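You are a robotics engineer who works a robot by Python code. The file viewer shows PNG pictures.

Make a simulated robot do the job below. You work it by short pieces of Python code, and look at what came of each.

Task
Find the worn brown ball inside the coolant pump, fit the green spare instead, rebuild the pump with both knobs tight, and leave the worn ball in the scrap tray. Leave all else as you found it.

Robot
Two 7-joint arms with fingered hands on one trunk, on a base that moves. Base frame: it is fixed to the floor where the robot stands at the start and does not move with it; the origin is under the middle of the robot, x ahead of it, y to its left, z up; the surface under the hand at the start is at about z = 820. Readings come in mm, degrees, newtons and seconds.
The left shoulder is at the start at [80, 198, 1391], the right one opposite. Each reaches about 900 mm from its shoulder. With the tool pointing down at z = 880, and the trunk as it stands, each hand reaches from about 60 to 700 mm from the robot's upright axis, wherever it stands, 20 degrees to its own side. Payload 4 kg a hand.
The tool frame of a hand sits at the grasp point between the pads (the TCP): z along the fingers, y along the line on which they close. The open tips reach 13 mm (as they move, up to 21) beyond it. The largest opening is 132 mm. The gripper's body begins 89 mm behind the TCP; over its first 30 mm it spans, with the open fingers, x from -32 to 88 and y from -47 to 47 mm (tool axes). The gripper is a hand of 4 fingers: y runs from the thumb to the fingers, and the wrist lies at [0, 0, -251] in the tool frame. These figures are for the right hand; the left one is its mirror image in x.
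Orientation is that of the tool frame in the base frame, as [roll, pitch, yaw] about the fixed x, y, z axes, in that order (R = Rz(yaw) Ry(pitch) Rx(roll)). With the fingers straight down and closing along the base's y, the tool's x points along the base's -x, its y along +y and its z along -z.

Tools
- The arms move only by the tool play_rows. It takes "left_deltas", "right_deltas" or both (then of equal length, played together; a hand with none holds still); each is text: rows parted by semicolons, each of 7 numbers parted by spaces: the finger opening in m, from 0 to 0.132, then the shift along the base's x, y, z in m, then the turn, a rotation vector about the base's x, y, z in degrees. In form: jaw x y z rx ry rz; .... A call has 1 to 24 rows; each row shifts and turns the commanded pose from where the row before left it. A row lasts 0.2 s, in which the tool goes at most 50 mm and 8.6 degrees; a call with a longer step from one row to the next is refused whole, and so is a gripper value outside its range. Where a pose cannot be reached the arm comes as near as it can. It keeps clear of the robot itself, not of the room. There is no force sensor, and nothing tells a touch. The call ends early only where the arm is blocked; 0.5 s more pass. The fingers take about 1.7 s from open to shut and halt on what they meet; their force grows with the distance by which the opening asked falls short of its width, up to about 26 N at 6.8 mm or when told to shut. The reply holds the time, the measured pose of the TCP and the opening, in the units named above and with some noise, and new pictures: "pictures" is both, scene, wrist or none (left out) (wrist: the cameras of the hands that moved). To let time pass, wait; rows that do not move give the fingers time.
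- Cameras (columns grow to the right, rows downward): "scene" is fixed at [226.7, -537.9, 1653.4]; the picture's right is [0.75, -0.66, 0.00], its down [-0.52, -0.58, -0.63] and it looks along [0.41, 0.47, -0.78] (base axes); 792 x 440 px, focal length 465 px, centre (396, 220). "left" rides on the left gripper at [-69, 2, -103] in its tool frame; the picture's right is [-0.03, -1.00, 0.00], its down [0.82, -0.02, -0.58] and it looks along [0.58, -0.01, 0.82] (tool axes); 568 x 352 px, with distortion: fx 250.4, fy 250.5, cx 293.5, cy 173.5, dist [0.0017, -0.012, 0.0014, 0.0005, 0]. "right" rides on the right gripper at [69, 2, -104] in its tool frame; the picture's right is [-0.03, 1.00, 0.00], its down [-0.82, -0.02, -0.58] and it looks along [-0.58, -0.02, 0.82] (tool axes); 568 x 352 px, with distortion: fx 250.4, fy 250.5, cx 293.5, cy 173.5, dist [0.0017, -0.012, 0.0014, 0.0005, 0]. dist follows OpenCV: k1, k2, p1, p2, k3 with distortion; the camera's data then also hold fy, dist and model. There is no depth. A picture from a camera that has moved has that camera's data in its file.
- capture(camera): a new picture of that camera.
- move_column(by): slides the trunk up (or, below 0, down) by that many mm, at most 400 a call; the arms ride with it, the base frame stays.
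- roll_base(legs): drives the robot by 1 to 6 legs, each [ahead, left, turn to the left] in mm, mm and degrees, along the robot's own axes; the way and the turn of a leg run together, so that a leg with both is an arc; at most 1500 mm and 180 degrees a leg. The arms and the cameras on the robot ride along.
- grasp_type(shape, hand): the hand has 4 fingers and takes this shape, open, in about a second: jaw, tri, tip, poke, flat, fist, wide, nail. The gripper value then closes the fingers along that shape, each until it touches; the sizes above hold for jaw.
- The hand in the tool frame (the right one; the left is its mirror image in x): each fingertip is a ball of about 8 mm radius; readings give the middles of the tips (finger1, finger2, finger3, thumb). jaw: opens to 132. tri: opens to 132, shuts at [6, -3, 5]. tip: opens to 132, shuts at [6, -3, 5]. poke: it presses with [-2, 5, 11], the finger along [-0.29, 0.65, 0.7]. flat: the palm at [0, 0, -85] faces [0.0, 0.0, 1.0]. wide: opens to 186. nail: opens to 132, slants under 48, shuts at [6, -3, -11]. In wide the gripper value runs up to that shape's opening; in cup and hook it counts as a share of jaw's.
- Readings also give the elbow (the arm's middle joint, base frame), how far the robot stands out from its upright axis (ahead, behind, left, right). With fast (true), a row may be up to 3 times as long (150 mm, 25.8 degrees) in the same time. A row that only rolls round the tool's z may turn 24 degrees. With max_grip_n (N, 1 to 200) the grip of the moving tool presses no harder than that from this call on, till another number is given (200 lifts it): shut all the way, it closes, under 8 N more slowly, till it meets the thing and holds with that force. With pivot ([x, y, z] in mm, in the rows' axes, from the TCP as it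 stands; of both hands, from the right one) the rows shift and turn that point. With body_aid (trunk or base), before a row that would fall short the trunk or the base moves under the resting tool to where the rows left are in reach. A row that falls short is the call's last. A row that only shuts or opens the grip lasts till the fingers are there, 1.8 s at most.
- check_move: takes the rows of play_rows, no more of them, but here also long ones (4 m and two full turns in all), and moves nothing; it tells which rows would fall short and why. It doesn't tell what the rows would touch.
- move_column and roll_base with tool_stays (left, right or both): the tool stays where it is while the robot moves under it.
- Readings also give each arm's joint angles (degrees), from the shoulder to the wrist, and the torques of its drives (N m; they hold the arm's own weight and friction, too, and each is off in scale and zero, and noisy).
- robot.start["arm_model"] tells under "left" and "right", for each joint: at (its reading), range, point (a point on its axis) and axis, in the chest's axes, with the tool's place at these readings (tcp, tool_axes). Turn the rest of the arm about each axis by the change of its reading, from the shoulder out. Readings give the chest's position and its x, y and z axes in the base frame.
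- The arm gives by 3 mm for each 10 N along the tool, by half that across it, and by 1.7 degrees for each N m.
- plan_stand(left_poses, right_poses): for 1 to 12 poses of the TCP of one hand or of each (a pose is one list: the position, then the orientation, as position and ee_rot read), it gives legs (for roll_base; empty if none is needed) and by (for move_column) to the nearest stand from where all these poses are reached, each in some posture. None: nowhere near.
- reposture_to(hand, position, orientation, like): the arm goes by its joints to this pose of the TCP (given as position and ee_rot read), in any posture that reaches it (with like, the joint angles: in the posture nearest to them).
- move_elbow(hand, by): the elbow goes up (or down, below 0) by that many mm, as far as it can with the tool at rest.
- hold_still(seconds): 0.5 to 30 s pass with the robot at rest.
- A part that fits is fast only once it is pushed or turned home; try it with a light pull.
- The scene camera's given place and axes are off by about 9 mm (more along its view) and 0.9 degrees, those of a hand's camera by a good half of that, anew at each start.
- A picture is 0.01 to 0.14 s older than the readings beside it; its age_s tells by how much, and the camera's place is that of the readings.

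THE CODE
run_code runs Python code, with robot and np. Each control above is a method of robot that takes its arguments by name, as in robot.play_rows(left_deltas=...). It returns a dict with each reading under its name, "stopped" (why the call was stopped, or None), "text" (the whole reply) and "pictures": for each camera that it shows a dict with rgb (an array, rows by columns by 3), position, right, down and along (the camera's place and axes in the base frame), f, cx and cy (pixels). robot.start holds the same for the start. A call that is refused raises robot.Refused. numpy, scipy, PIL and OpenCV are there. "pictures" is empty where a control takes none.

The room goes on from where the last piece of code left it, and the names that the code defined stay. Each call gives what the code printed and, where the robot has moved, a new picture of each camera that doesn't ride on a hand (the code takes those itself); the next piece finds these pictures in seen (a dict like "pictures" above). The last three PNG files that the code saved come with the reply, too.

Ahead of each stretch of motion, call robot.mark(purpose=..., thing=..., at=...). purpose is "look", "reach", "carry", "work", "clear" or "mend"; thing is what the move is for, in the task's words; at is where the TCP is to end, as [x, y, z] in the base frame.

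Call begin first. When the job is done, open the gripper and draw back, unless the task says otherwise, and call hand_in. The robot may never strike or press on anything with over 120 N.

Request:
begin()

```text
The code runs in /workdir/runs/start0.
time: 0.0
left_position: [632.4, -16.4, 1092.7]
left_ee_rot: [180.0, 0.0, 179.9]
left_opening: 131.8
left_shape: jaw
left_fingertips: [[-18.3, 73.8, 5.6], [17.8, 73.6, 4.9], [17.6, -73.3, 5.5], [-18.0, -74.4, 4.9]]
left_joint angles: [-21.2, 64.1, -14.5, 68.0, 108.0, 161.5, -140.8]
left_joint torques: [2.82, 20.36, 17.8, 2.71, -0.05, -0.5, 0.24]
left_elbow: [360.4, 89.1, 1235.0]
right_position: [366.6, -277.0, 986.2]
right_ee_rot: [179.9, 0.0, -180.0]
right_opening: 131.9
right_shape: jaw
right_fingertips: [[18.8, 74.5, 5.5], [-17.7, 73.9, 5.7], [-18.2, -73.9, 4.4], [18.5, -74.0, 4.6]]
right_joint angles: [15.6, -40.0, 69.4, 87.5, 110.3, 159.1, 4.7]
right_joint torques: [-0.03, 3.52, 8.0, 7.97, -0.08, -0.06, 0.0]
right_elbow: [84.1, -200.9, 1132.0]
trunk travel left (down, up): [-800.0, 40.0]
robot x, y, heading: [0.4, -0.4, 0.2]
stands out: [727.0, 275.0, 284.0, 361.0]
chest position: [3.8, -1.0, 1390.9]
chest axes: [[1.0, 0.0, -0.0024], [0.0, 1.0, 0.0009], [0.0024, -0.0009, 1.0]]
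at 0 s; pictures: scene
```

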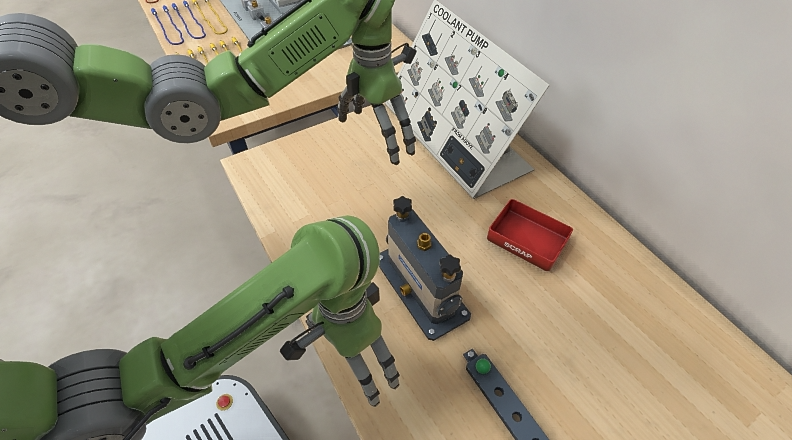

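```python
from PIL import Image
import numpy as np
print(robot.start.keys())
print(robot.start['arm_model'])
pics={}
for c in ['scene','left','right']:
    r=robot.capture(camera=c)
    p=r['pictures'][c]; pics[c]=p
    print(c,{k:v for k,v in p.items() if k!='rgb'})
    im=Image.fromarray(p['rgb']); im=im.resize((im.width*2,im.height*2),Image.LANCZOS); im.save(c+'.png')
```

```text
dict_keys(['stopped', 'text', 'time', 'left_position', 'left_ee_rot', 'left_opening', 'left_shape', 'left_fingertips', 'left_joint angles', 'left_joint torques', 'left_elbow', 'right_position', 'right_ee_rot', 'right_opening', 'right_shape', 'right_fingertips', 'right_joint angles', 'right_joint torques', 'right_elbow', 'trunk travel left (down, up)', 'robot x, y, heading', 'stands out', 'chest position', 'chest axes', 'pictures', 'arm_model'])
{'left': {'at': [-21.18, 64.06, -14.53, 68.0, 107.98, 161.53, -140.82], 'range': [[-107.0, 107.0], [-66.0, 124.0], [-26.0, 95.0], [2.0, 147.0], [-164.0, 164.0], [-164.0, 164.0], [-172.0, 172.0]], 'point': [[76.4, 198.8, 100.2], [76.7, 198.7, 0.2], [217.7, 144.1, -72.9], [358.8, 89.4, -154.1], [455.0, 52.1, -140.6], [626.3, -14.3, -44.2], [626.6, -14.3, -114.2]], 'axis': [[-0.0024, 0.0009, 1.0], [-0.3613, -0.9324, -0.0001], [-0.3613, -0.9324, -0.0001], [-0.3613, -0.9324, -0.0001], [-0.8257, 0.32, -0.4646], [-0.6733, 0.5474, 0.497], [-0.004, 0.0009, 1.0]], 'slides': [False, False, False, False, False, False, False], 'tcp': [627.3, -14.5, -295.6], 'tool_axes': [[-1.0, -0.0001, -0.004], [-0.0001, 1.0, -0.0009], [0.004, -0.0009, -1.0]]}, 'right': {'at': [15.64, -40.04, 69.41, 87.48, 110.32, 159.05, 4.66], 'range': [[-107.0, 107.0], [-66.0, 124.0], [-26.0, 95.0], [2.0, 147.0], [-164.0, 164.0], [-164.0, 164.0], [-172.0, 172.0]], 'point': [[76.4, -196.3, 100.5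], [76.7, -196.3, 0.5], [-27.1, -167.3, -128.4], [82.8, -198.1, -256.7], [182.3, -226.0, -244.5], [360.4, -275.8, -150.4], [360.7, -275.8, -220.4]], 'axis': [[0.0024, -0.0009, -1.0], [-0.2696, -0.963, 0.0002], [-0.2696, -0.963, 0.0002], [-0.2696, -0.963, 0.0002], [0.8581, -0.2401, 0.4539], [0.8652, 0.07, -0.4966], [0.0042, -0.0008, -1.0]], 'slides': [False, False, False, False, False, False, False], 'tcp': [361.4, -276.0, -401.7], 'tool_axes': [[-1.0, 0.0, -0.0042], [0.0, 1.0, -0.0008], [0.0042, -0.0008, -1.0]]}}
scene {'position': array([ 226.7, -537.9, 1653.4]), 'right': array([ 0.7493, -0.6623,  0.    ]), 'down': array([-0.5164, -0.5842, -0.6261]), 'along': array([ 0.4147,  0.4691, -0.7797]), 'f': 465.1, 'cx': 396.0, 'cy': 220.0, 'age_s': 0.051}
left {'position': array([ 702.2,  -14.2, 1194.7]), 'right': array([ 0.0255, -0.9997, -0.0016]), 'down': array([-0.8157, -0.0217,  0.5781]), 'along': array([-0.578 , -0.0134, -0.816 ]), 'f': 250.4, 'cx': 293.5, 'cy': 173.5, 'fy': 250.5, 'dist': array([ 0.0017, -0.012 ,  0.0014,  0.0005,  0.    ]), 'model': 'radial', 'age_s': 0.025}
right {'position': array([ 297.5, -276. , 1090. ]), 'right': array([2.600e-02, 9.997e-01, 8.000e-04]), 'down': array([ 0.8148, -0.0217,  0.5794]), 'along': array([ 0.5791, -0.0144, -0.8151]), 'f': 250.4, 'cx': 293.5, 'cy': 173.5, 'fy': 250.5, 'dist': array([ 0.0017, -0.012 ,  0.0014,  0.0005,  0.    ]), 'model': 'radial', 'age_s': 0.021}
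at 0 s; pictures: scene.png, left.png, right.png
```

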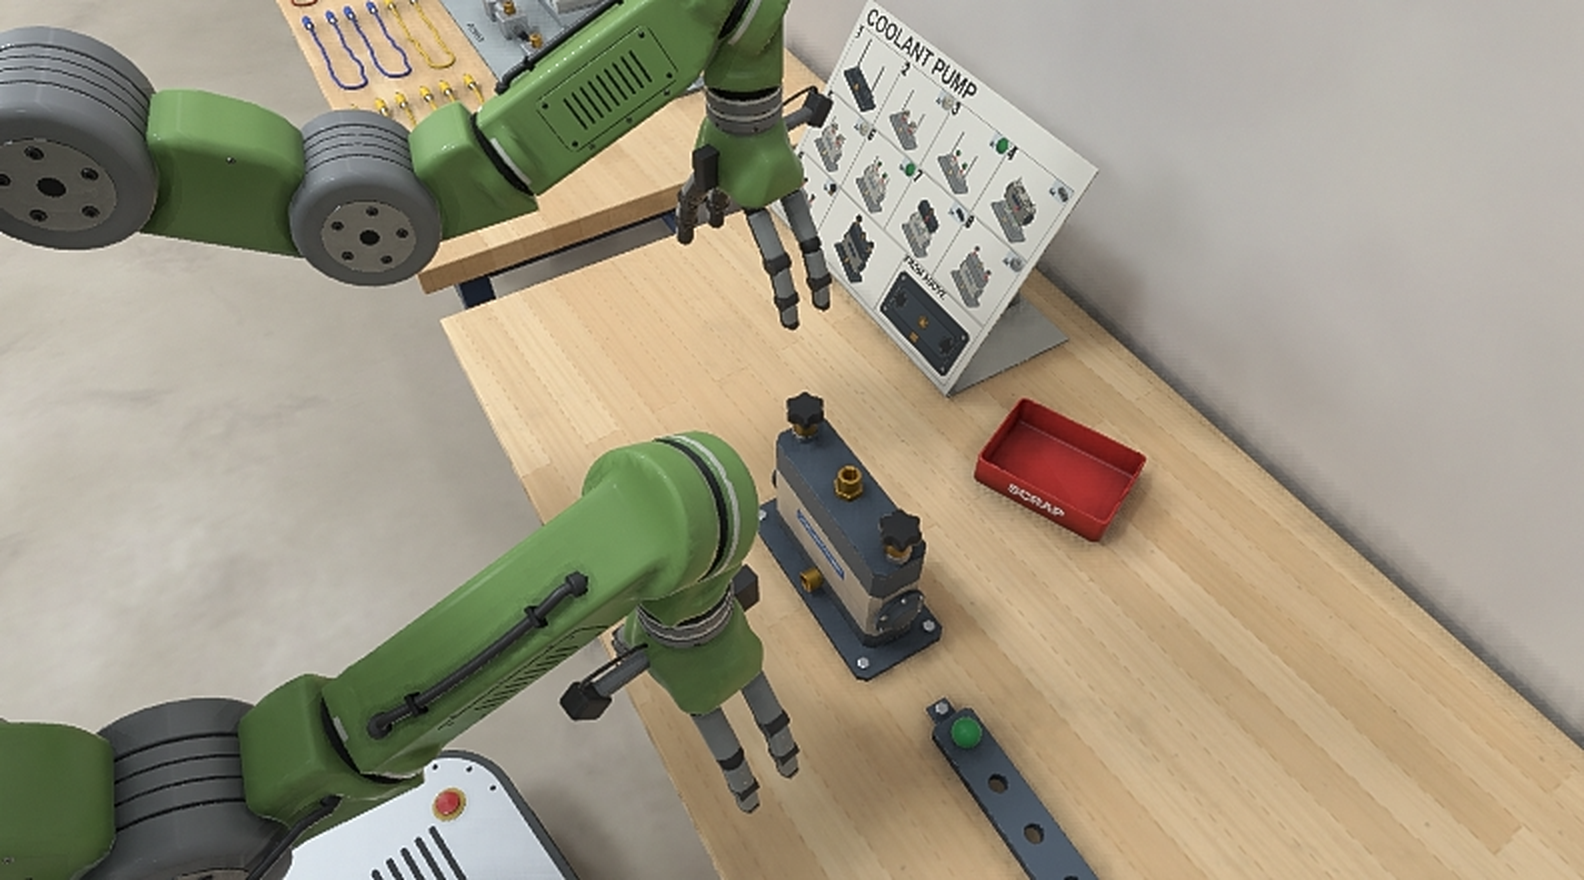

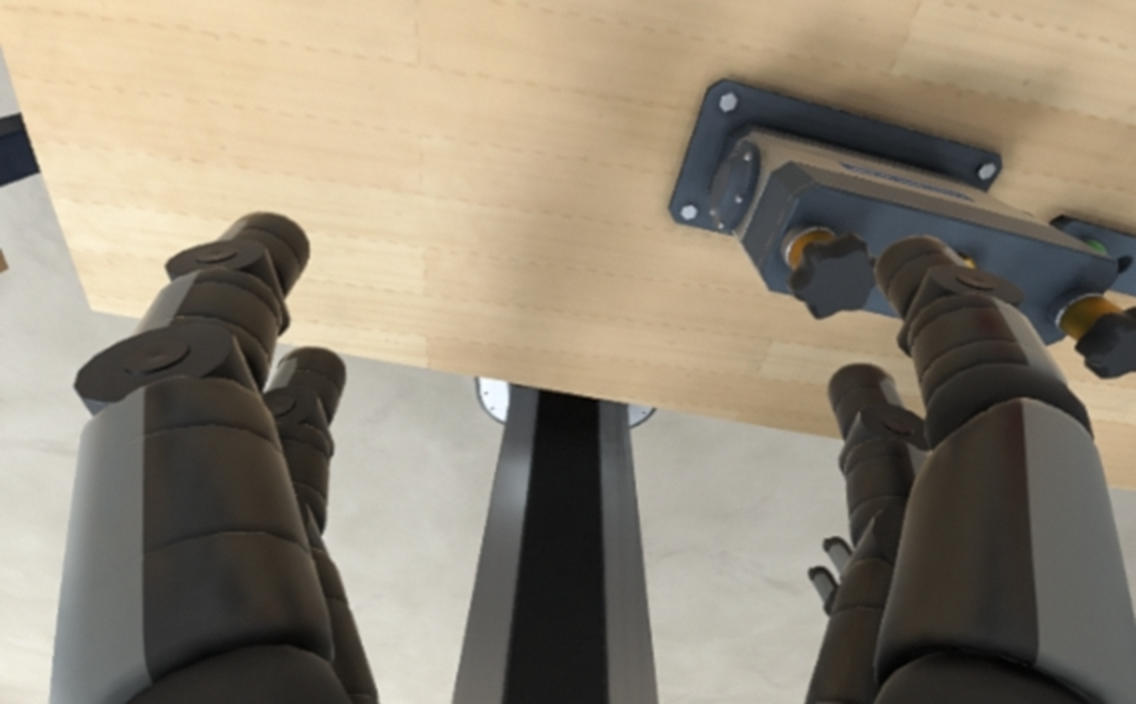

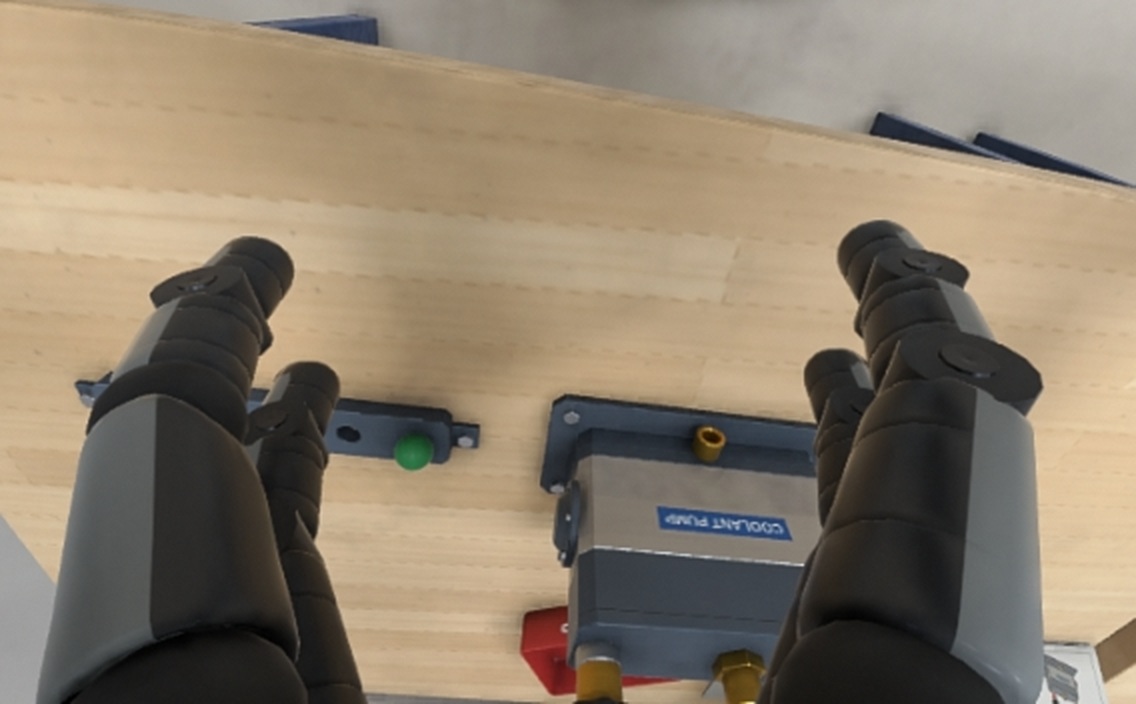

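```python
import cv2
def avg(cam,n=6):
    L=[robot.capture(camera=cam)['pictures'][cam] for i in range(n)]
    p=dict(L[-1]); p['rgb']=np.mean([q['rgb'].astype(float) for q in L],0).round().astype(np.uint8); return p
def crop(p,box,s,name):
    im=Image.fromarray(p['rgb']).crop(box); im=im.resize((im.width*s,im.height*s),Image.BICUBIC); im.save(name)
S0=avg('scene',8)
crop(S0,(385,0,560,200),6,'a.png')
crop(S0,(360,185,560,360),6,'b.png')
```

```text
at 0 s; pictures: a.png, b.png
```

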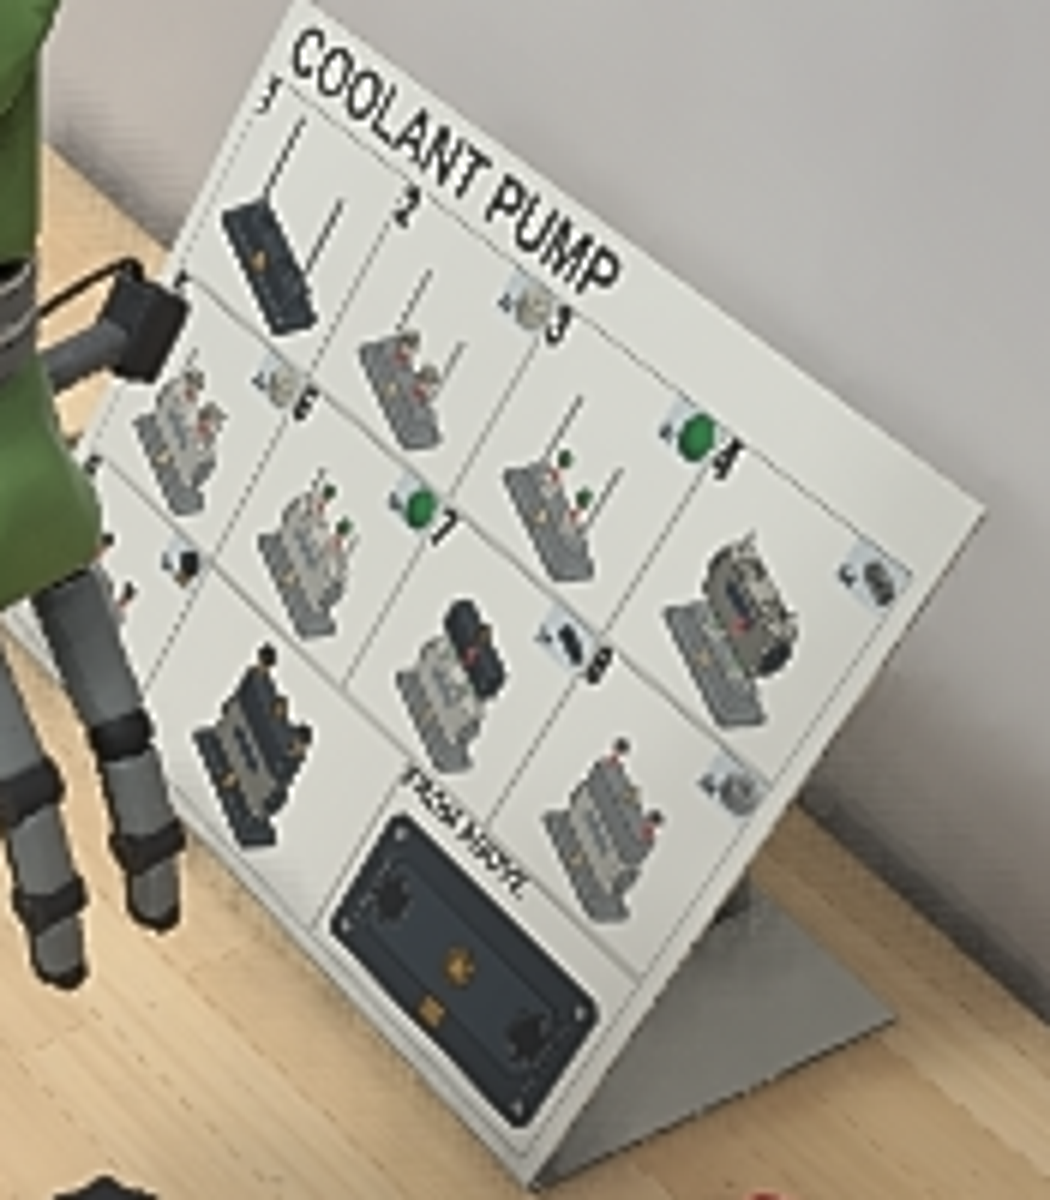

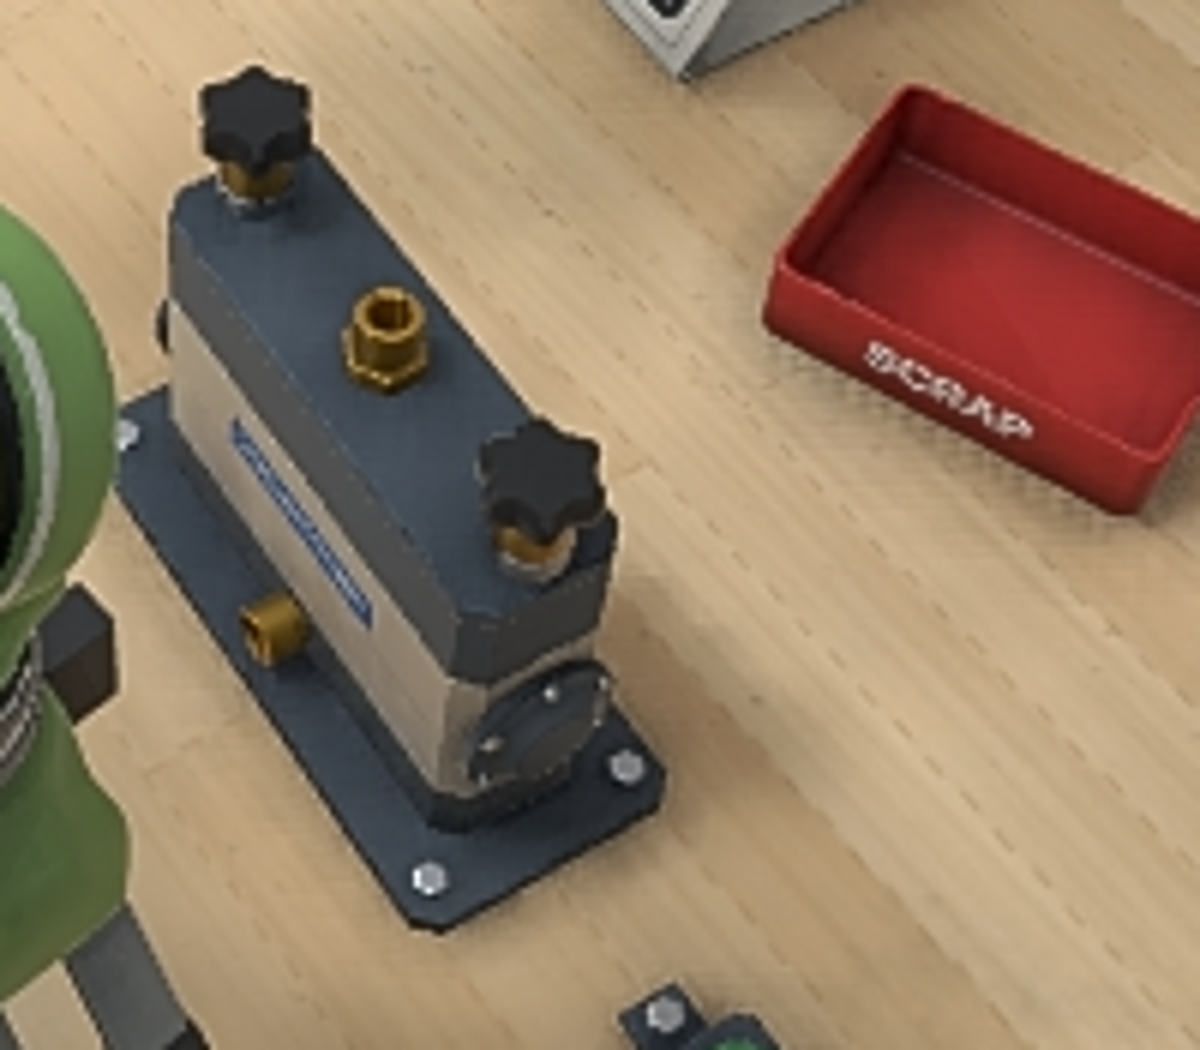

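```python
L0=avg('left',5); R0=avg('right',5)
def ray(p,u,v):
    if 'dist' in p:
        K=np.array([[p['f'],0,p['cx']],[0,p['fy'],p['cy']],[0,0,1.]])
        x,y=cv2.undistortPoints(np.array([[[u,v]]],float),K,np.array(p['dist'],float))[0,0]
    else: x,y=(u-p['cx'])/p['f'],(v-p['cy'])/p['f']
    d=p['along']+x*p['right']+y*p['down']; return np.array(p['position'],float),d/np.linalg.norm(d)
def onz(p,u,v,z):
    o,d=ray(p,u,v); return o+d*(z-o[2])/d[2]
def proj(p,X):
    X=np.atleast_2d(np.array(X,float))-p['position']
    c=np.stack([X@p['right'],X@p['down'],X@p['along']],1)
    if 'dist' in p:
        K=np.array([[p['f'],0,p['cx']],[0,p['fy'],p['cy']],[0,0,1.]])
        return cv2.projectPoints(c,np.zeros(3),np.zeros(3),K,np.array(p['dist'],float))[0][:,0]
    return np.stack([p['cx']+p['f']*c[:,0]/c[:,2],p['cy']+p['f']*c[:,1]/c[:,2]],1)
def tri(obs):
    A=np.zeros((3,3));b=np.zeros(3);rs=[]
    for p,u,v in obs:
        o,d=ray(p,u,v);M=np.eye(3)-np.outer(d,d);A+=M;b+=M@o;rs.append((o,M))
    X=np.linalg.solve(A,b); return X,[round(float(np.linalg.norm(M@(X-o))),1) for o,M in rs]
np.set_printoptions(precision=1,suppress=True)
src=np.float32([[385+298/6,-2/6],[385+985/6,508/6],[385+530/6,1190/6],[385-2/6,625/6]])-0.5
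H=cv2.getPerspectiveTransform(src,np.float32([[0,0],[1300,0],[1300,1000],[0,1000]]))
Image.fromarray(cv2.warpPerspective(S0['rgb'],H,(1300,1000),flags=cv2.INTER_CUBIC)).save('a.png')
crop(L0,(320,20,568,200),5,'b.png')
crop(R0,(180,180,430,352),5,'c.png')
```

```text
at 0 s; pictures: a.png, b.png, c.png
```

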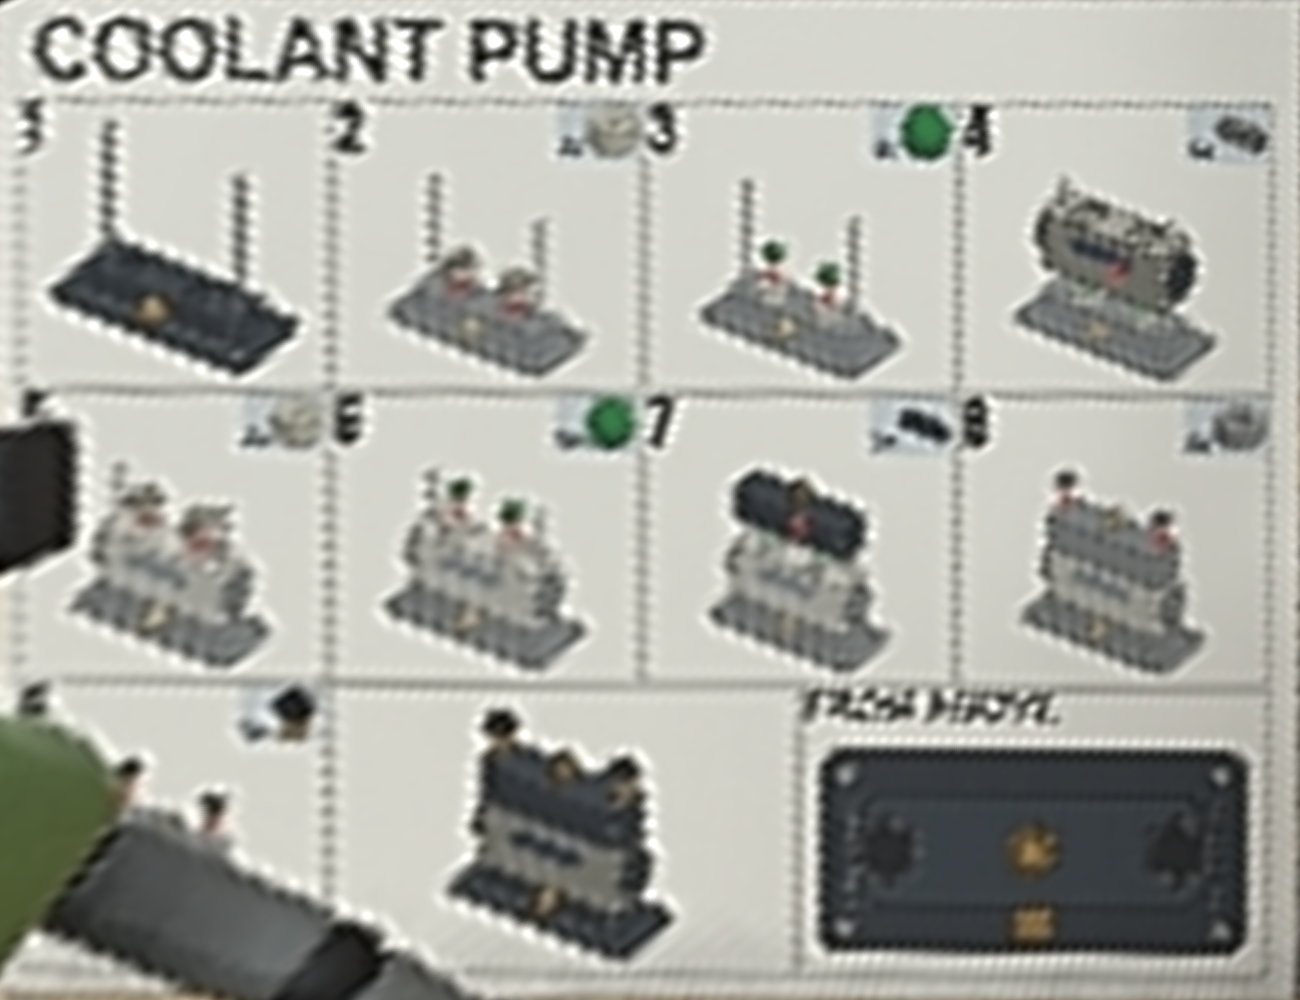

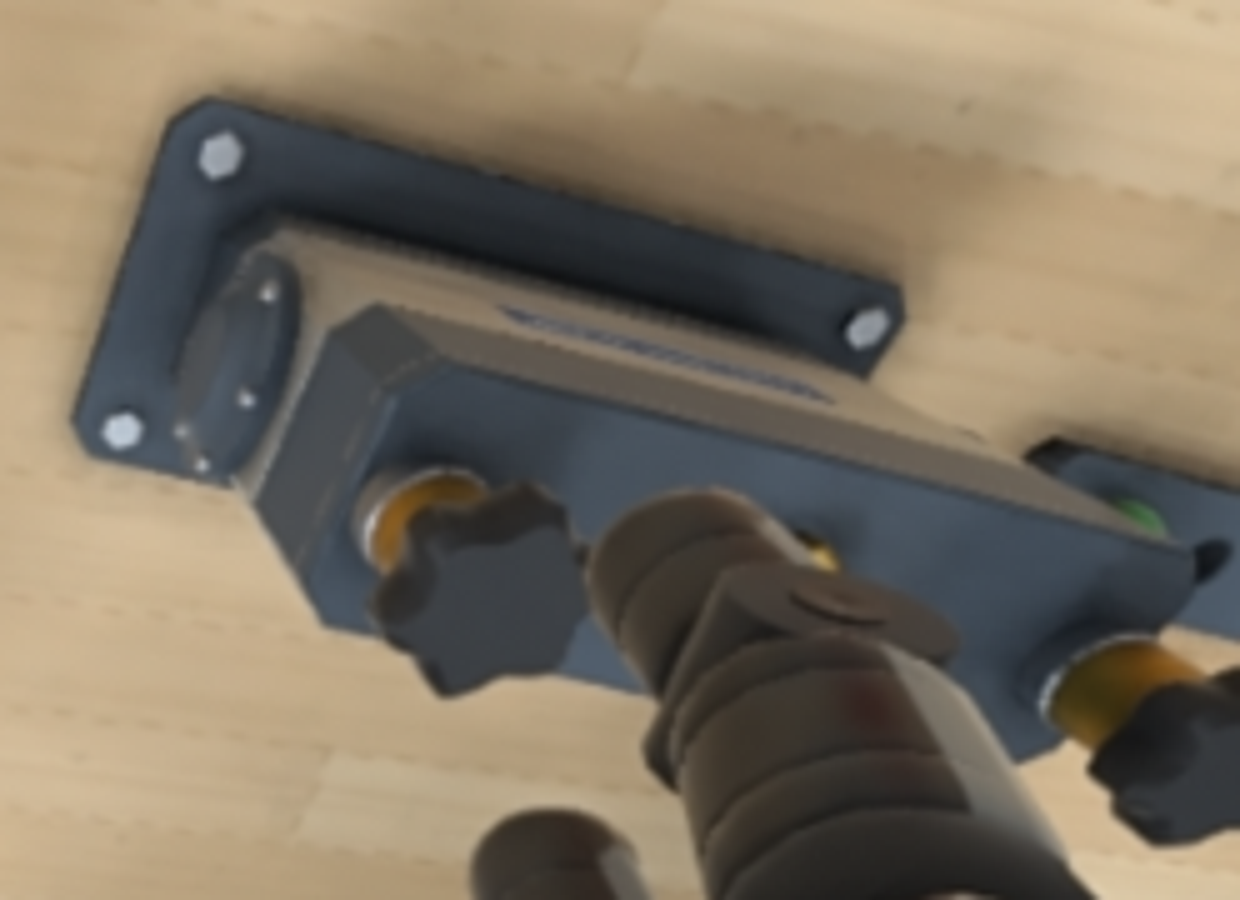

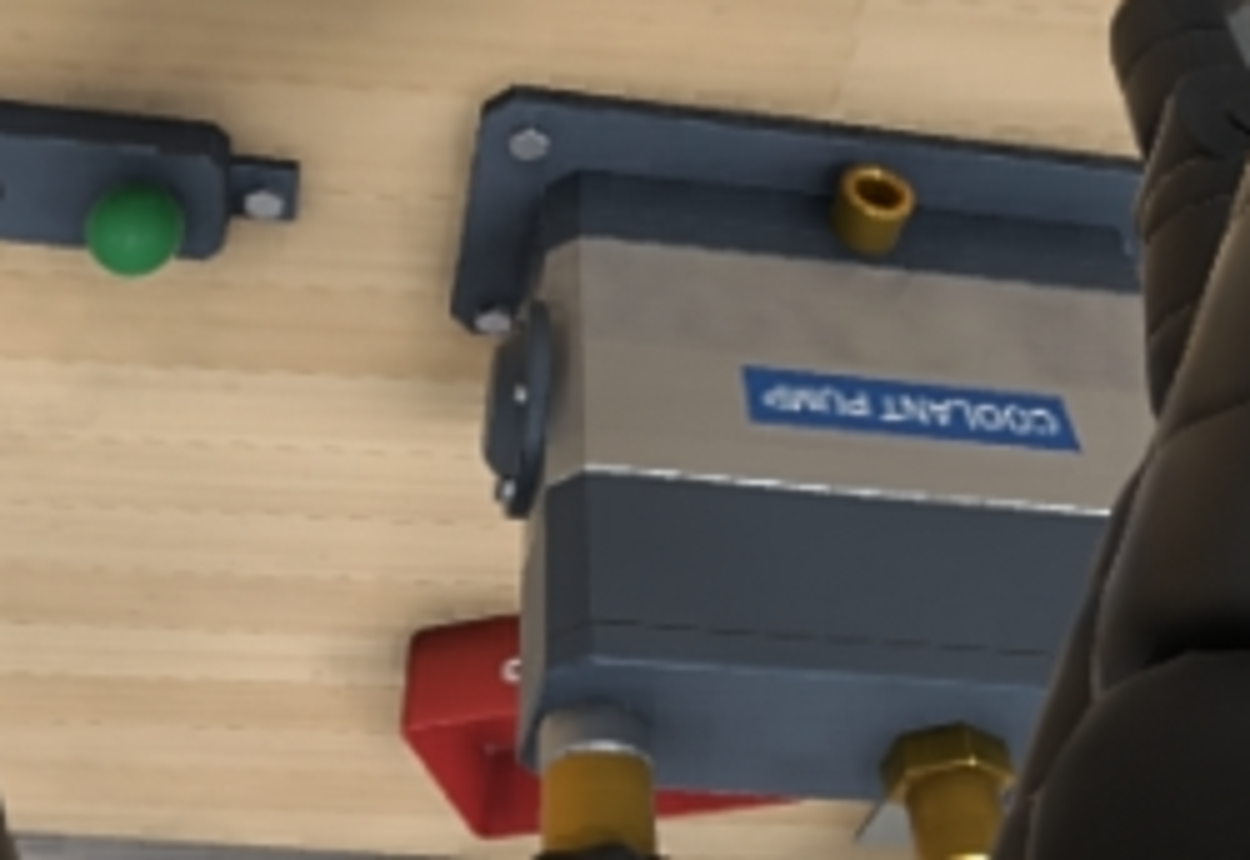

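```python
def s_(X,Y): return (S0,360+X/6,185+Y/6)
def l_(X,Y): return (L0,320+X/5-.5,20+Y/5-.5)
def r_(X,Y): return (R0,180+X/5-.5,180+Y/5-.5)
F={'A':[s_(430,879),r_(530,143)],'B':[s_(627,767),r_(492,320),l_(867,328)],'B2':[r_(492,320),l_(867,328)],'C':[s_(126,434),l_(121,430)],
'knobL':[s_(256,113),l_(498,600)],'ball':[(S0,966/2,732/2),r_(135,229)],'rackbolt':[s_(664,1013),r_(263,202)],
'inlet':[s_(258,640),r_(878,188)],'cover corner':[s_(460,615),r_(592,657)],'body top':[s_(446,680),r_(585,470)],'body bot':[s_(436,792),r_(582,238)]}
for k,v in F.items(): print(k,*tri(v))
for z in (828,832):
    print(z,[onz(*q,z) for q in [s_(430,879),r_(530,143),s_(627,767),r_(492,320),l_(867,328),s_(126,434),l_(121,430),l_(221,155)]])
for z in (1000,1010,1020): print(z,onz(*s_(256,113),z),onz(*s_(541,470),z),onz(*s_(389,310),z-15))
print('tray',[onz(S0,u/2,v/2,850) for u,v in [(1025,400),(1146,456),(1104,522),(977,458)]])
print('rack holes',[onz(S0,u/2,v/2,835) for u,v in [(997,783),(1033,833),(1072,880)]])
print('table',[onz(S0,u/2,v/2,820) for u,v in [(441,320),(722,878),(1584,760),(1070,295),(948,394),(1068,340)]])
```

```text
A [ 532.3 -293.5  839.3] [0.9, 0.9]
B [ 609.3 -305.4  832.7] [1.2, 4.3, 5.2]
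B2 [ 608.9 -304.5  833.4] [4.7, 4.7]
C [572.  -94.6 828. ] [2.9, 2.9]
knobL [ 606.1 -124.9 1002.9] [1.6, 1.6]
ball [ 551.6 -403.5  849.1] [1.5, 1.5]
rackbolt [ 556.8 -371.3  835.3] [0.9, 0.9]
inlet [ 545.7 -198.1  846.3] [0.2, 0.2]
cover corner [ 546.2 -279.5  968.5] [1.5, 1.5]
body top [ 545.2 -279.3  929.8] [0.2, 0.2]
body bot [ 545.9 -280.1  861.2] [1.1, 1.1]
828 [array([ 535.9, -290.9,  828. ]), array([ 543.7, -293.6,  828. ]), array([ 611.7, -305.3,  828. ]), array([ 620.2, -309.2,  828. ]), array([ 606.5, -303.1,  828. ]), array([573.9, -96.8, 828. ]), array([569.9, -92.5, 828. ]), array([ 645.8, -108.6,  828. ])]
832 [array([ 534.4, -292.1,  832. ]), array([ 539.9, -293.3,  832. ]), array([ 609.8, -306.4,  832. ]), array([ 615.3, -308.7,  832. ]), array([ 607.5, -300. ,  832. ]), array([572.2, -98.9, 832. ]), array([571.3, -91.7, 832. ]), array([ 646.5, -107.5,  832. ])]
1000 [ 608.9 -124.2 1000. ] [ 580.6 -274.7 1000. ] [ 595.5 -198.7  985. ]
1010 [ 603.1 -130.5 1010. ] [ 575.1 -278.8 1010. ] [ 590.  -203.7  995. ]
1020 [ 597.2 -136.8 1020. ] [ 569.7 -282.8 1020. ] [ 584.5 -208.8 1005. ]
tray [array([ 893.3, -187.5,  850. ]), array([ 929. , -327.5,  850. ]), array([ 823.8, -349.8,  850. ]), array([ 788.5, -207.1,  850. ])]
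rack holes [array([ 542.1, -450.7,  835. ]), array([ 532.9, -498.2,  835. ]), array([ 527.9, -542.9,  835. ])]
table [array([463.5, 409.3, 820. ]), array([ 316. , -348.8,  820. ]), array([ 959.6, -785.6,  820. ]), array([1105.3,  -95.3,  820. ]), array([ 856.6, -107.2,  820. ]), array([1036.9, -145.5,  820. ])]
at 0 s; pictures: none, as the robot has not moved
```

```python
from scipy.spatial.transform import Rotation as Rot, Slerp
ST=dict(robot.start)
def Rm(e): return Rot.from_euler('xyz',e,degrees=True)
def down(yaw): return Rm([180,0,yaw])
def fmt(rows): return '; '.join(' '.join('%.5f'%x for x in r) for r in rows)
for h,rows in [('left',[[.07,-.026,-.109,-.03,0,0,-15],[.07,0,0,-.068,0,0,0],[.07,0,0,0,0,0,150],[.07,0,0,0,0,0,150]]),
               ('right',[[.07,.211,.002,.08,0,0,-150],[.07,0,0,-.072,0,0,0],[.07,0,0,0,0,0,150],[.07,0,0,0,0,0,150]])]:
    print(robot.check_move(**{h+'_deltas':fmt(rows)})['text'])
print(robot.plan_stand(left_poses=[[606,-125,995,180,0,180]],right_poses=[[578,-275,995,180,0,180],[551,-403,850,180,0,180],[830,-270,850,180,0,180]])['text'])
```

```text
left hand would fall short: row 4 (row 4: joint 7 at its end (1 is at the shoulder); short by 1.0 mm and 13.0 degrees; another posture of the arm reaches the last pose; with body_aid the robot looks for a place from which the rows are in reach)
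left fingertips at the last pose, as now bent (base frame): [[681.0, -122.0, 990.0], [671.0, -88.0, 990.0], [528.0, -126.0, 990.0], [538.0, -161.0, 990.0]]
every row is in reach
right fingertips at the last pose, as now bent (base frame): [[555.0, -348.0, 990.0], [523.0, -330.0, 990.0], [597.0, -202.0, 990.0], [629.0, -220.0, 990.0]]
legs: [[300.0, -75.0, 0.0]]
by: 0.0
at 0 s; pictures: scene
```

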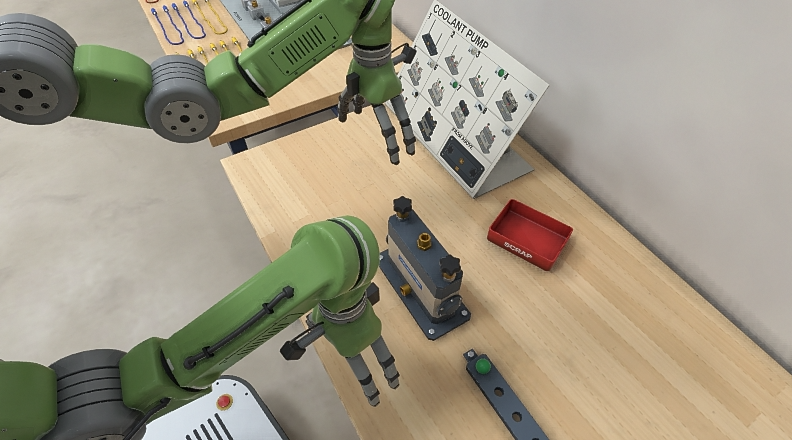

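```python
def show(r,keys=('time','left_position','left_ee_rot','left_opening','right_position','right_ee_rot','right_opening','stopped')):
    print({k:r.get(k) for k in keys})
robot.mark(purpose='reach',thing='coolant pump knobs',at=[487,-317,986])
r=robot.roll_base(legs=[[120,-40,0]],tool_stays='left'); ST=r
print(r['text'])
S1=avg('scene',6); R1=avg('right',4); L1=avg('left',4)
print({k:v for k,v in S1.items() if k!='rgb'})
crop(S1,(0,0,792,440),2,'a.png'); crop(R1,(0,0,568,352),2,'b.png')
```

```text
time: 1.1
left_position: [631.5, -17.7, 1092.1]
left_ee_rot: [179.9, -0.1, 179.9]
left_opening: 131.8
left_shape: jaw
left_fingertips: [[-18.3, 73.8, 5.6], [17.8, 73.6, 4.9], [17.6, -73.3, 5.5], [-18.0, -74.4, 4.9]]
left_joint angles: [-21.2, 63.5, -14.6, 69.2, 105.6, 164.1, -143.2]
left_joint torques: [2.28, 20.43, 17.22, 1.89, -0.11, -0.52, 0.27]
left_elbow: [365.6, 86.8, 1230.7]
right_position: [367.9, -278.7, 985.7]
right_ee_rot: [179.9, 0.0, -180.0]
right_opening: 131.9
right_shape: jaw
right_fingertips: [[18.8, 74.5, 5.5], [-17.7, 73.9, 5.7], [-18.2, -73.9, 4.4], [18.5, -74.0, 4.6]]
right_joint angles: [15.7, -40.0, 69.5, 87.4, 110.3, 159.1, 4.6]
right_joint torques: [-0.58, 3.85, 7.95, 7.43, -0.08, -0.07, 0.0]
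right_elbow: [87.1, -200.4, 1133.1]
trunk travel left (down, up): [-800.0, 40.0]
robot x, y, heading: [3.9, 2.9, -0.1]
stands out: [724.0, 275.0, 285.0, 360.0]
chest position: [4.9, -2.4, 1390.3]
chest axes: [[1.0, 0.0, -0.0018], [0.0, 1.0, 0.0006], [0.0018, -0.0006, 1.0]]
cut short: leg 1
{'position': array([ 226.7, -537.9, 1653.4]), 'right': array([ 0.7, -0.7,  0. ]), 'down': array([-0.5, -0.6, -0.6]), 'along': array([ 0.4,  0.5, -0.8]), 'f': 465.1, 'cx': 396.0, 'cy': 220.0, 'age_s': 0.098}
at 1 s; pictures: scene, a.png, b.png
```

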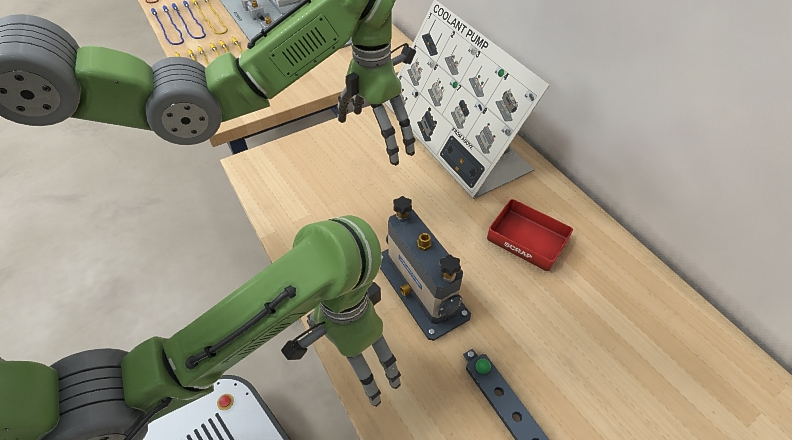

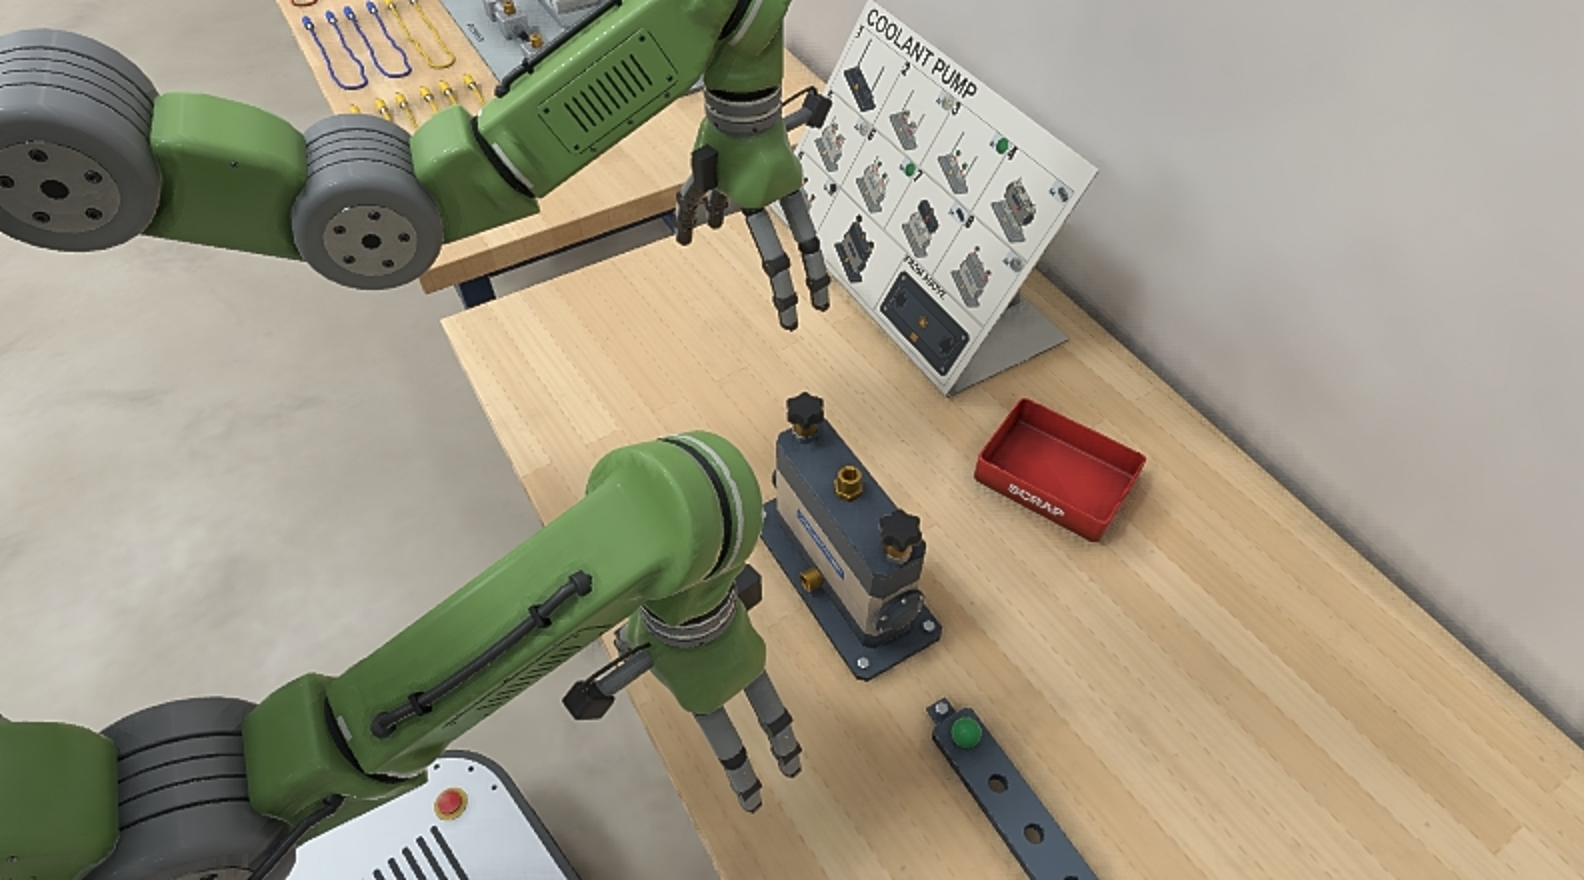

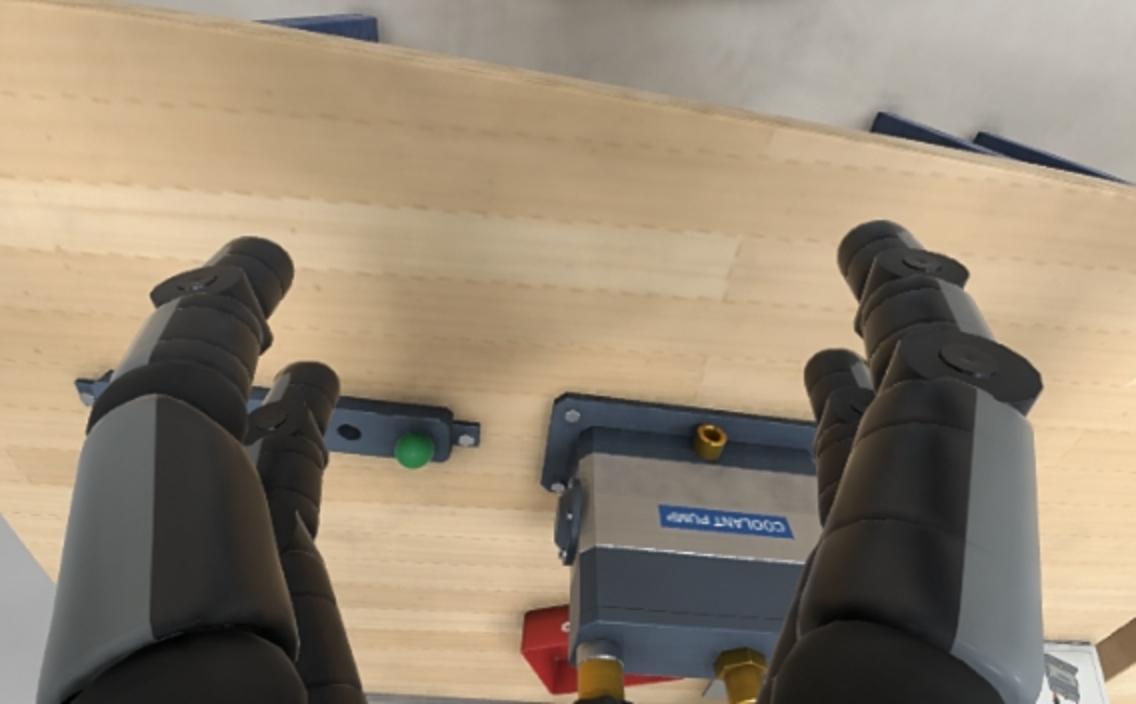

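```python
np.set_printoptions(precision=2,suppress=True)
CMD={h:dict(p=np.array(ST[h+'_position'],float),R=Rm(ST[h+'_ee_rot']),g=132.) for h in ('left','right')}
LOG=[]
def yaw_of(R): return R.as_euler('xyz',degrees=True)[2]
def mkrows(h,wps,v=40,w=8.0,ease=True):
    # wps: list of dict(p=,R= or dyaw=,g=); one flowing path, resampled in rows
    p,R,g=CMD[h]['p'].copy(),CMD[h]['R'],CMD[h]['g']
    segs=[]
    for q in wps:
        p2=np.array(q.get('p',p),float); g2=q.get('g',g)
        rv=np.array([0,0,q['dyaw']],float) if 'dyaw' in q else (q.get('R',R)*R.inv()).as_rotvec(degrees=True)
        T=max(np.linalg.norm(p2-p)/q.get('v',v),np.linalg.norm(rv)/q.get('w',w),q.get('n',0),1e-6)
        segs.append((p,p2,R,rv,g,g2,T)); p=p2; R=Rot.from_rotvec(rv,degrees=True)*R; g=g2
    Tt=sum(s[-1] for s in segs)
    if ease and Tt>2:
        n=int(np.ceil(Tt+1)); st=np.ones(n); st[0]=st[-1]=.5
    else: n=int(np.ceil(Tt-1e-6)); n=max(n,1); st=np.ones(n)
    ts=np.cumsum(st)/st.sum()*Tt
    out=[]
    for t in ts:
        for s in segs:
            if t<=s[-1]+1e-9 or s is segs[-1]: break
            t-=s[-1]
        a=min(t/s[-1],1)
        out.append((s[0]+a*(s[1]-s[0]),Rot.from_rotvec(s[3]*a,degrees=True)*s[2],s[4]+a*(s[5]-s[4])))
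    return out
def torows(h,P):
    p,R=CMD[h]['p'],CMD[h]['R']; rows=[]
    for p2,R2,g in P:
        rows.append([g/1000,*((p2-p)/1000),*((R2*R.inv()).as_rotvec(degrees=True))]); p,R=p2,R2
    return rows
def rep(r,hs):
    for h in hs:
        print(h,'t',r['time'],'pos',r[h+'_position'],'rot',r[h+'_ee_rot'],'open',r[h+'_opening'],'| cmd',CMD[h]['p'],CMD[h]['R'].as_euler('xyz',degrees=True),'\n   q',r[h+'_joint angles'],'tq',r[h+'_joint torques'],'chest z',r['chest position'][2])
    if r['stopped']: print('STOPPED',r['stopped']); print(r['text'])
def play(paths,quiet=False,**kw):
    global ST
    n=max(len(P) for P in paths.values())
    paths={h:P+[P[-1]]*(n-len(P)) for h,P in paths.items()}
    for i in range(0,n,24):
        a={h+'_deltas':fmt(torows(h,P[i:i+24])) for h,P in paths.items()}
        r=robot.play_rows(**a,**kw); ST=r; LOG.append(r)
        for h,P in paths.items():
            q=P[i:i+24][-1]; CMD[h]=dict(p=q[0].copy(),R=q[1],g=q[2])
        if r['stopped'] or 'short' in r['text']:
            rep(r,paths); print(r['text']); raise RuntimeError('stopped/short')
    if not quiet: rep(r,paths)
    return r
def go(h,*wps,v=40,w=8.0,ease=True,**kw): return play({h:mkrows(h,list(wps),v,w,ease)},**kw)
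def chk(h,*wps):
    P=mkrows(h,list(wps),v=100,w=45,ease=False); print(robot.check_move(**{h+'_deltas':fmt(torows(h,P))})['text'])
VIEWS={}
def snap(cam,name,n=5):
    rs=[robot.capture(camera=cam) for i in range(n)]
    L=[r['pictures'][cam] for r in rs]
    p=dict(L[-1]); p['rgb']=np.mean([q['rgb'].astype(float) for q in L],0).round().astype(np.uint8); p['cam']=cam
    if cam!='scene':
        for k in ('position','right','down','along'): p[k]=np.mean([q[k] for q in L],0)
        if cam+'_position' in rs[-1]:
            p['tp']=np.mean([r[cam+'_position'] for r in rs],0); p['tR']=Rot.from_euler('xyz',[r[cam+'_ee_rot'] for r in rs],degrees=True).mean(); p['tips']=np.mean([r[cam+'_fingertips'] for r in rs],0)
        else:
            p['tp']=np.array(ST[cam+'_position']); p['tR']=Rm(ST[cam+'_ee_rot']); p['tips']=np.array(ST[cam+'_fingertips'])
    VIEWS[name]=p; return p
r=robot.capture(camera='left'); print(r.keys())
for i in range(3):
    r=robot.capture(camera='left'); print(r['pictures']['left']['position'],r.get('left_position'))
chk('left',dict(p=[610,-112,1070],R=down(145),g=100),dict(p=[606,-125,1040],R=down(115),g=75))
```

```text
dict_keys(['stopped', 'text', 'taken', 'pictures'])
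[ 700.5  -15.6 1195.5] None
[ 700.5  -15.6 1195.5] None
[ 700.5  -15.6 1195.5] None
every row is in reach
left fingertips at the last pose, as now bent (base frame): [[679.0, -108.0, 1036.0], [663.0, -75.0, 1036.0], [529.0, -138.0, 1036.0], [545.0, -171.0, 1036.0]]
at 1 s; pictures: scene
```

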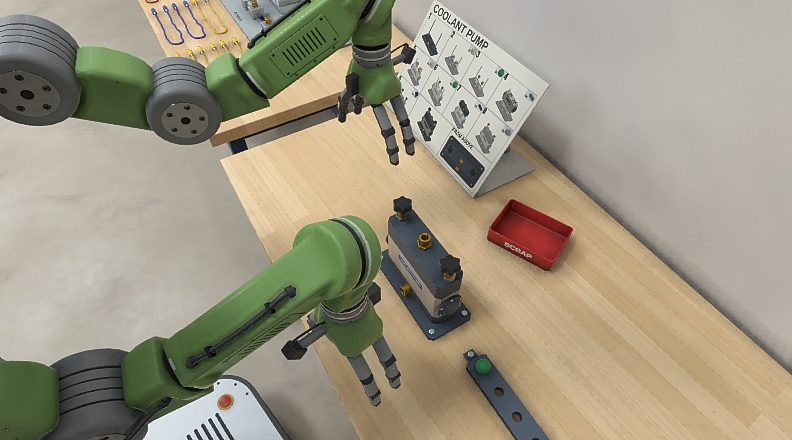

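```python
robot.mark(purpose='reach',thing='left knob',at=[606,-125,992])
go('left',dict(p=[610,-110,1072],R=down(147),g=105))
La=snap('left','La')
go('left',dict(p=[606,-125,1040],R=down(117),g=80))
Lb=snap('left','Lb'); Rb=snap('right','Rb'); Sb=snap('scene','Sb')
crop(La,(0,0,568,352),3,'a.png'); crop(Lb,(0,0,568,352),3,'b.png')
```

```text
left t 3.4 pos [608.2, -106.7, 1072.3] rot [-179.7, 0.0, 147.4] open 103.4 | cmd [ 610. -110. 1072.] [180.   0. 147.] 
   q [-29.8, 66.1, -14.4, 59.9, 122.4, 145.2, -150.6] tq [2.57, 21.08, 18.38, 2.45, 0.07, -0.57, 0.26] chest z 1391.2
left t 4.8 pos [602.5, -122.4, 1040.6] rot [-179.8, -0.1, 116.7] open 71.6 | cmd [ 606. -125. 1040.] [180.   0. 117.] 
   q [-31.5, 66.0, -15.1, 55.0, 130.0, 134.5, -171.7] tq [2.86, 20.93, 18.0, 2.58, 0.01, -0.5, 0.25] chest z 1391.2
at 5 s; pictures: scene, a.png, b.png
```

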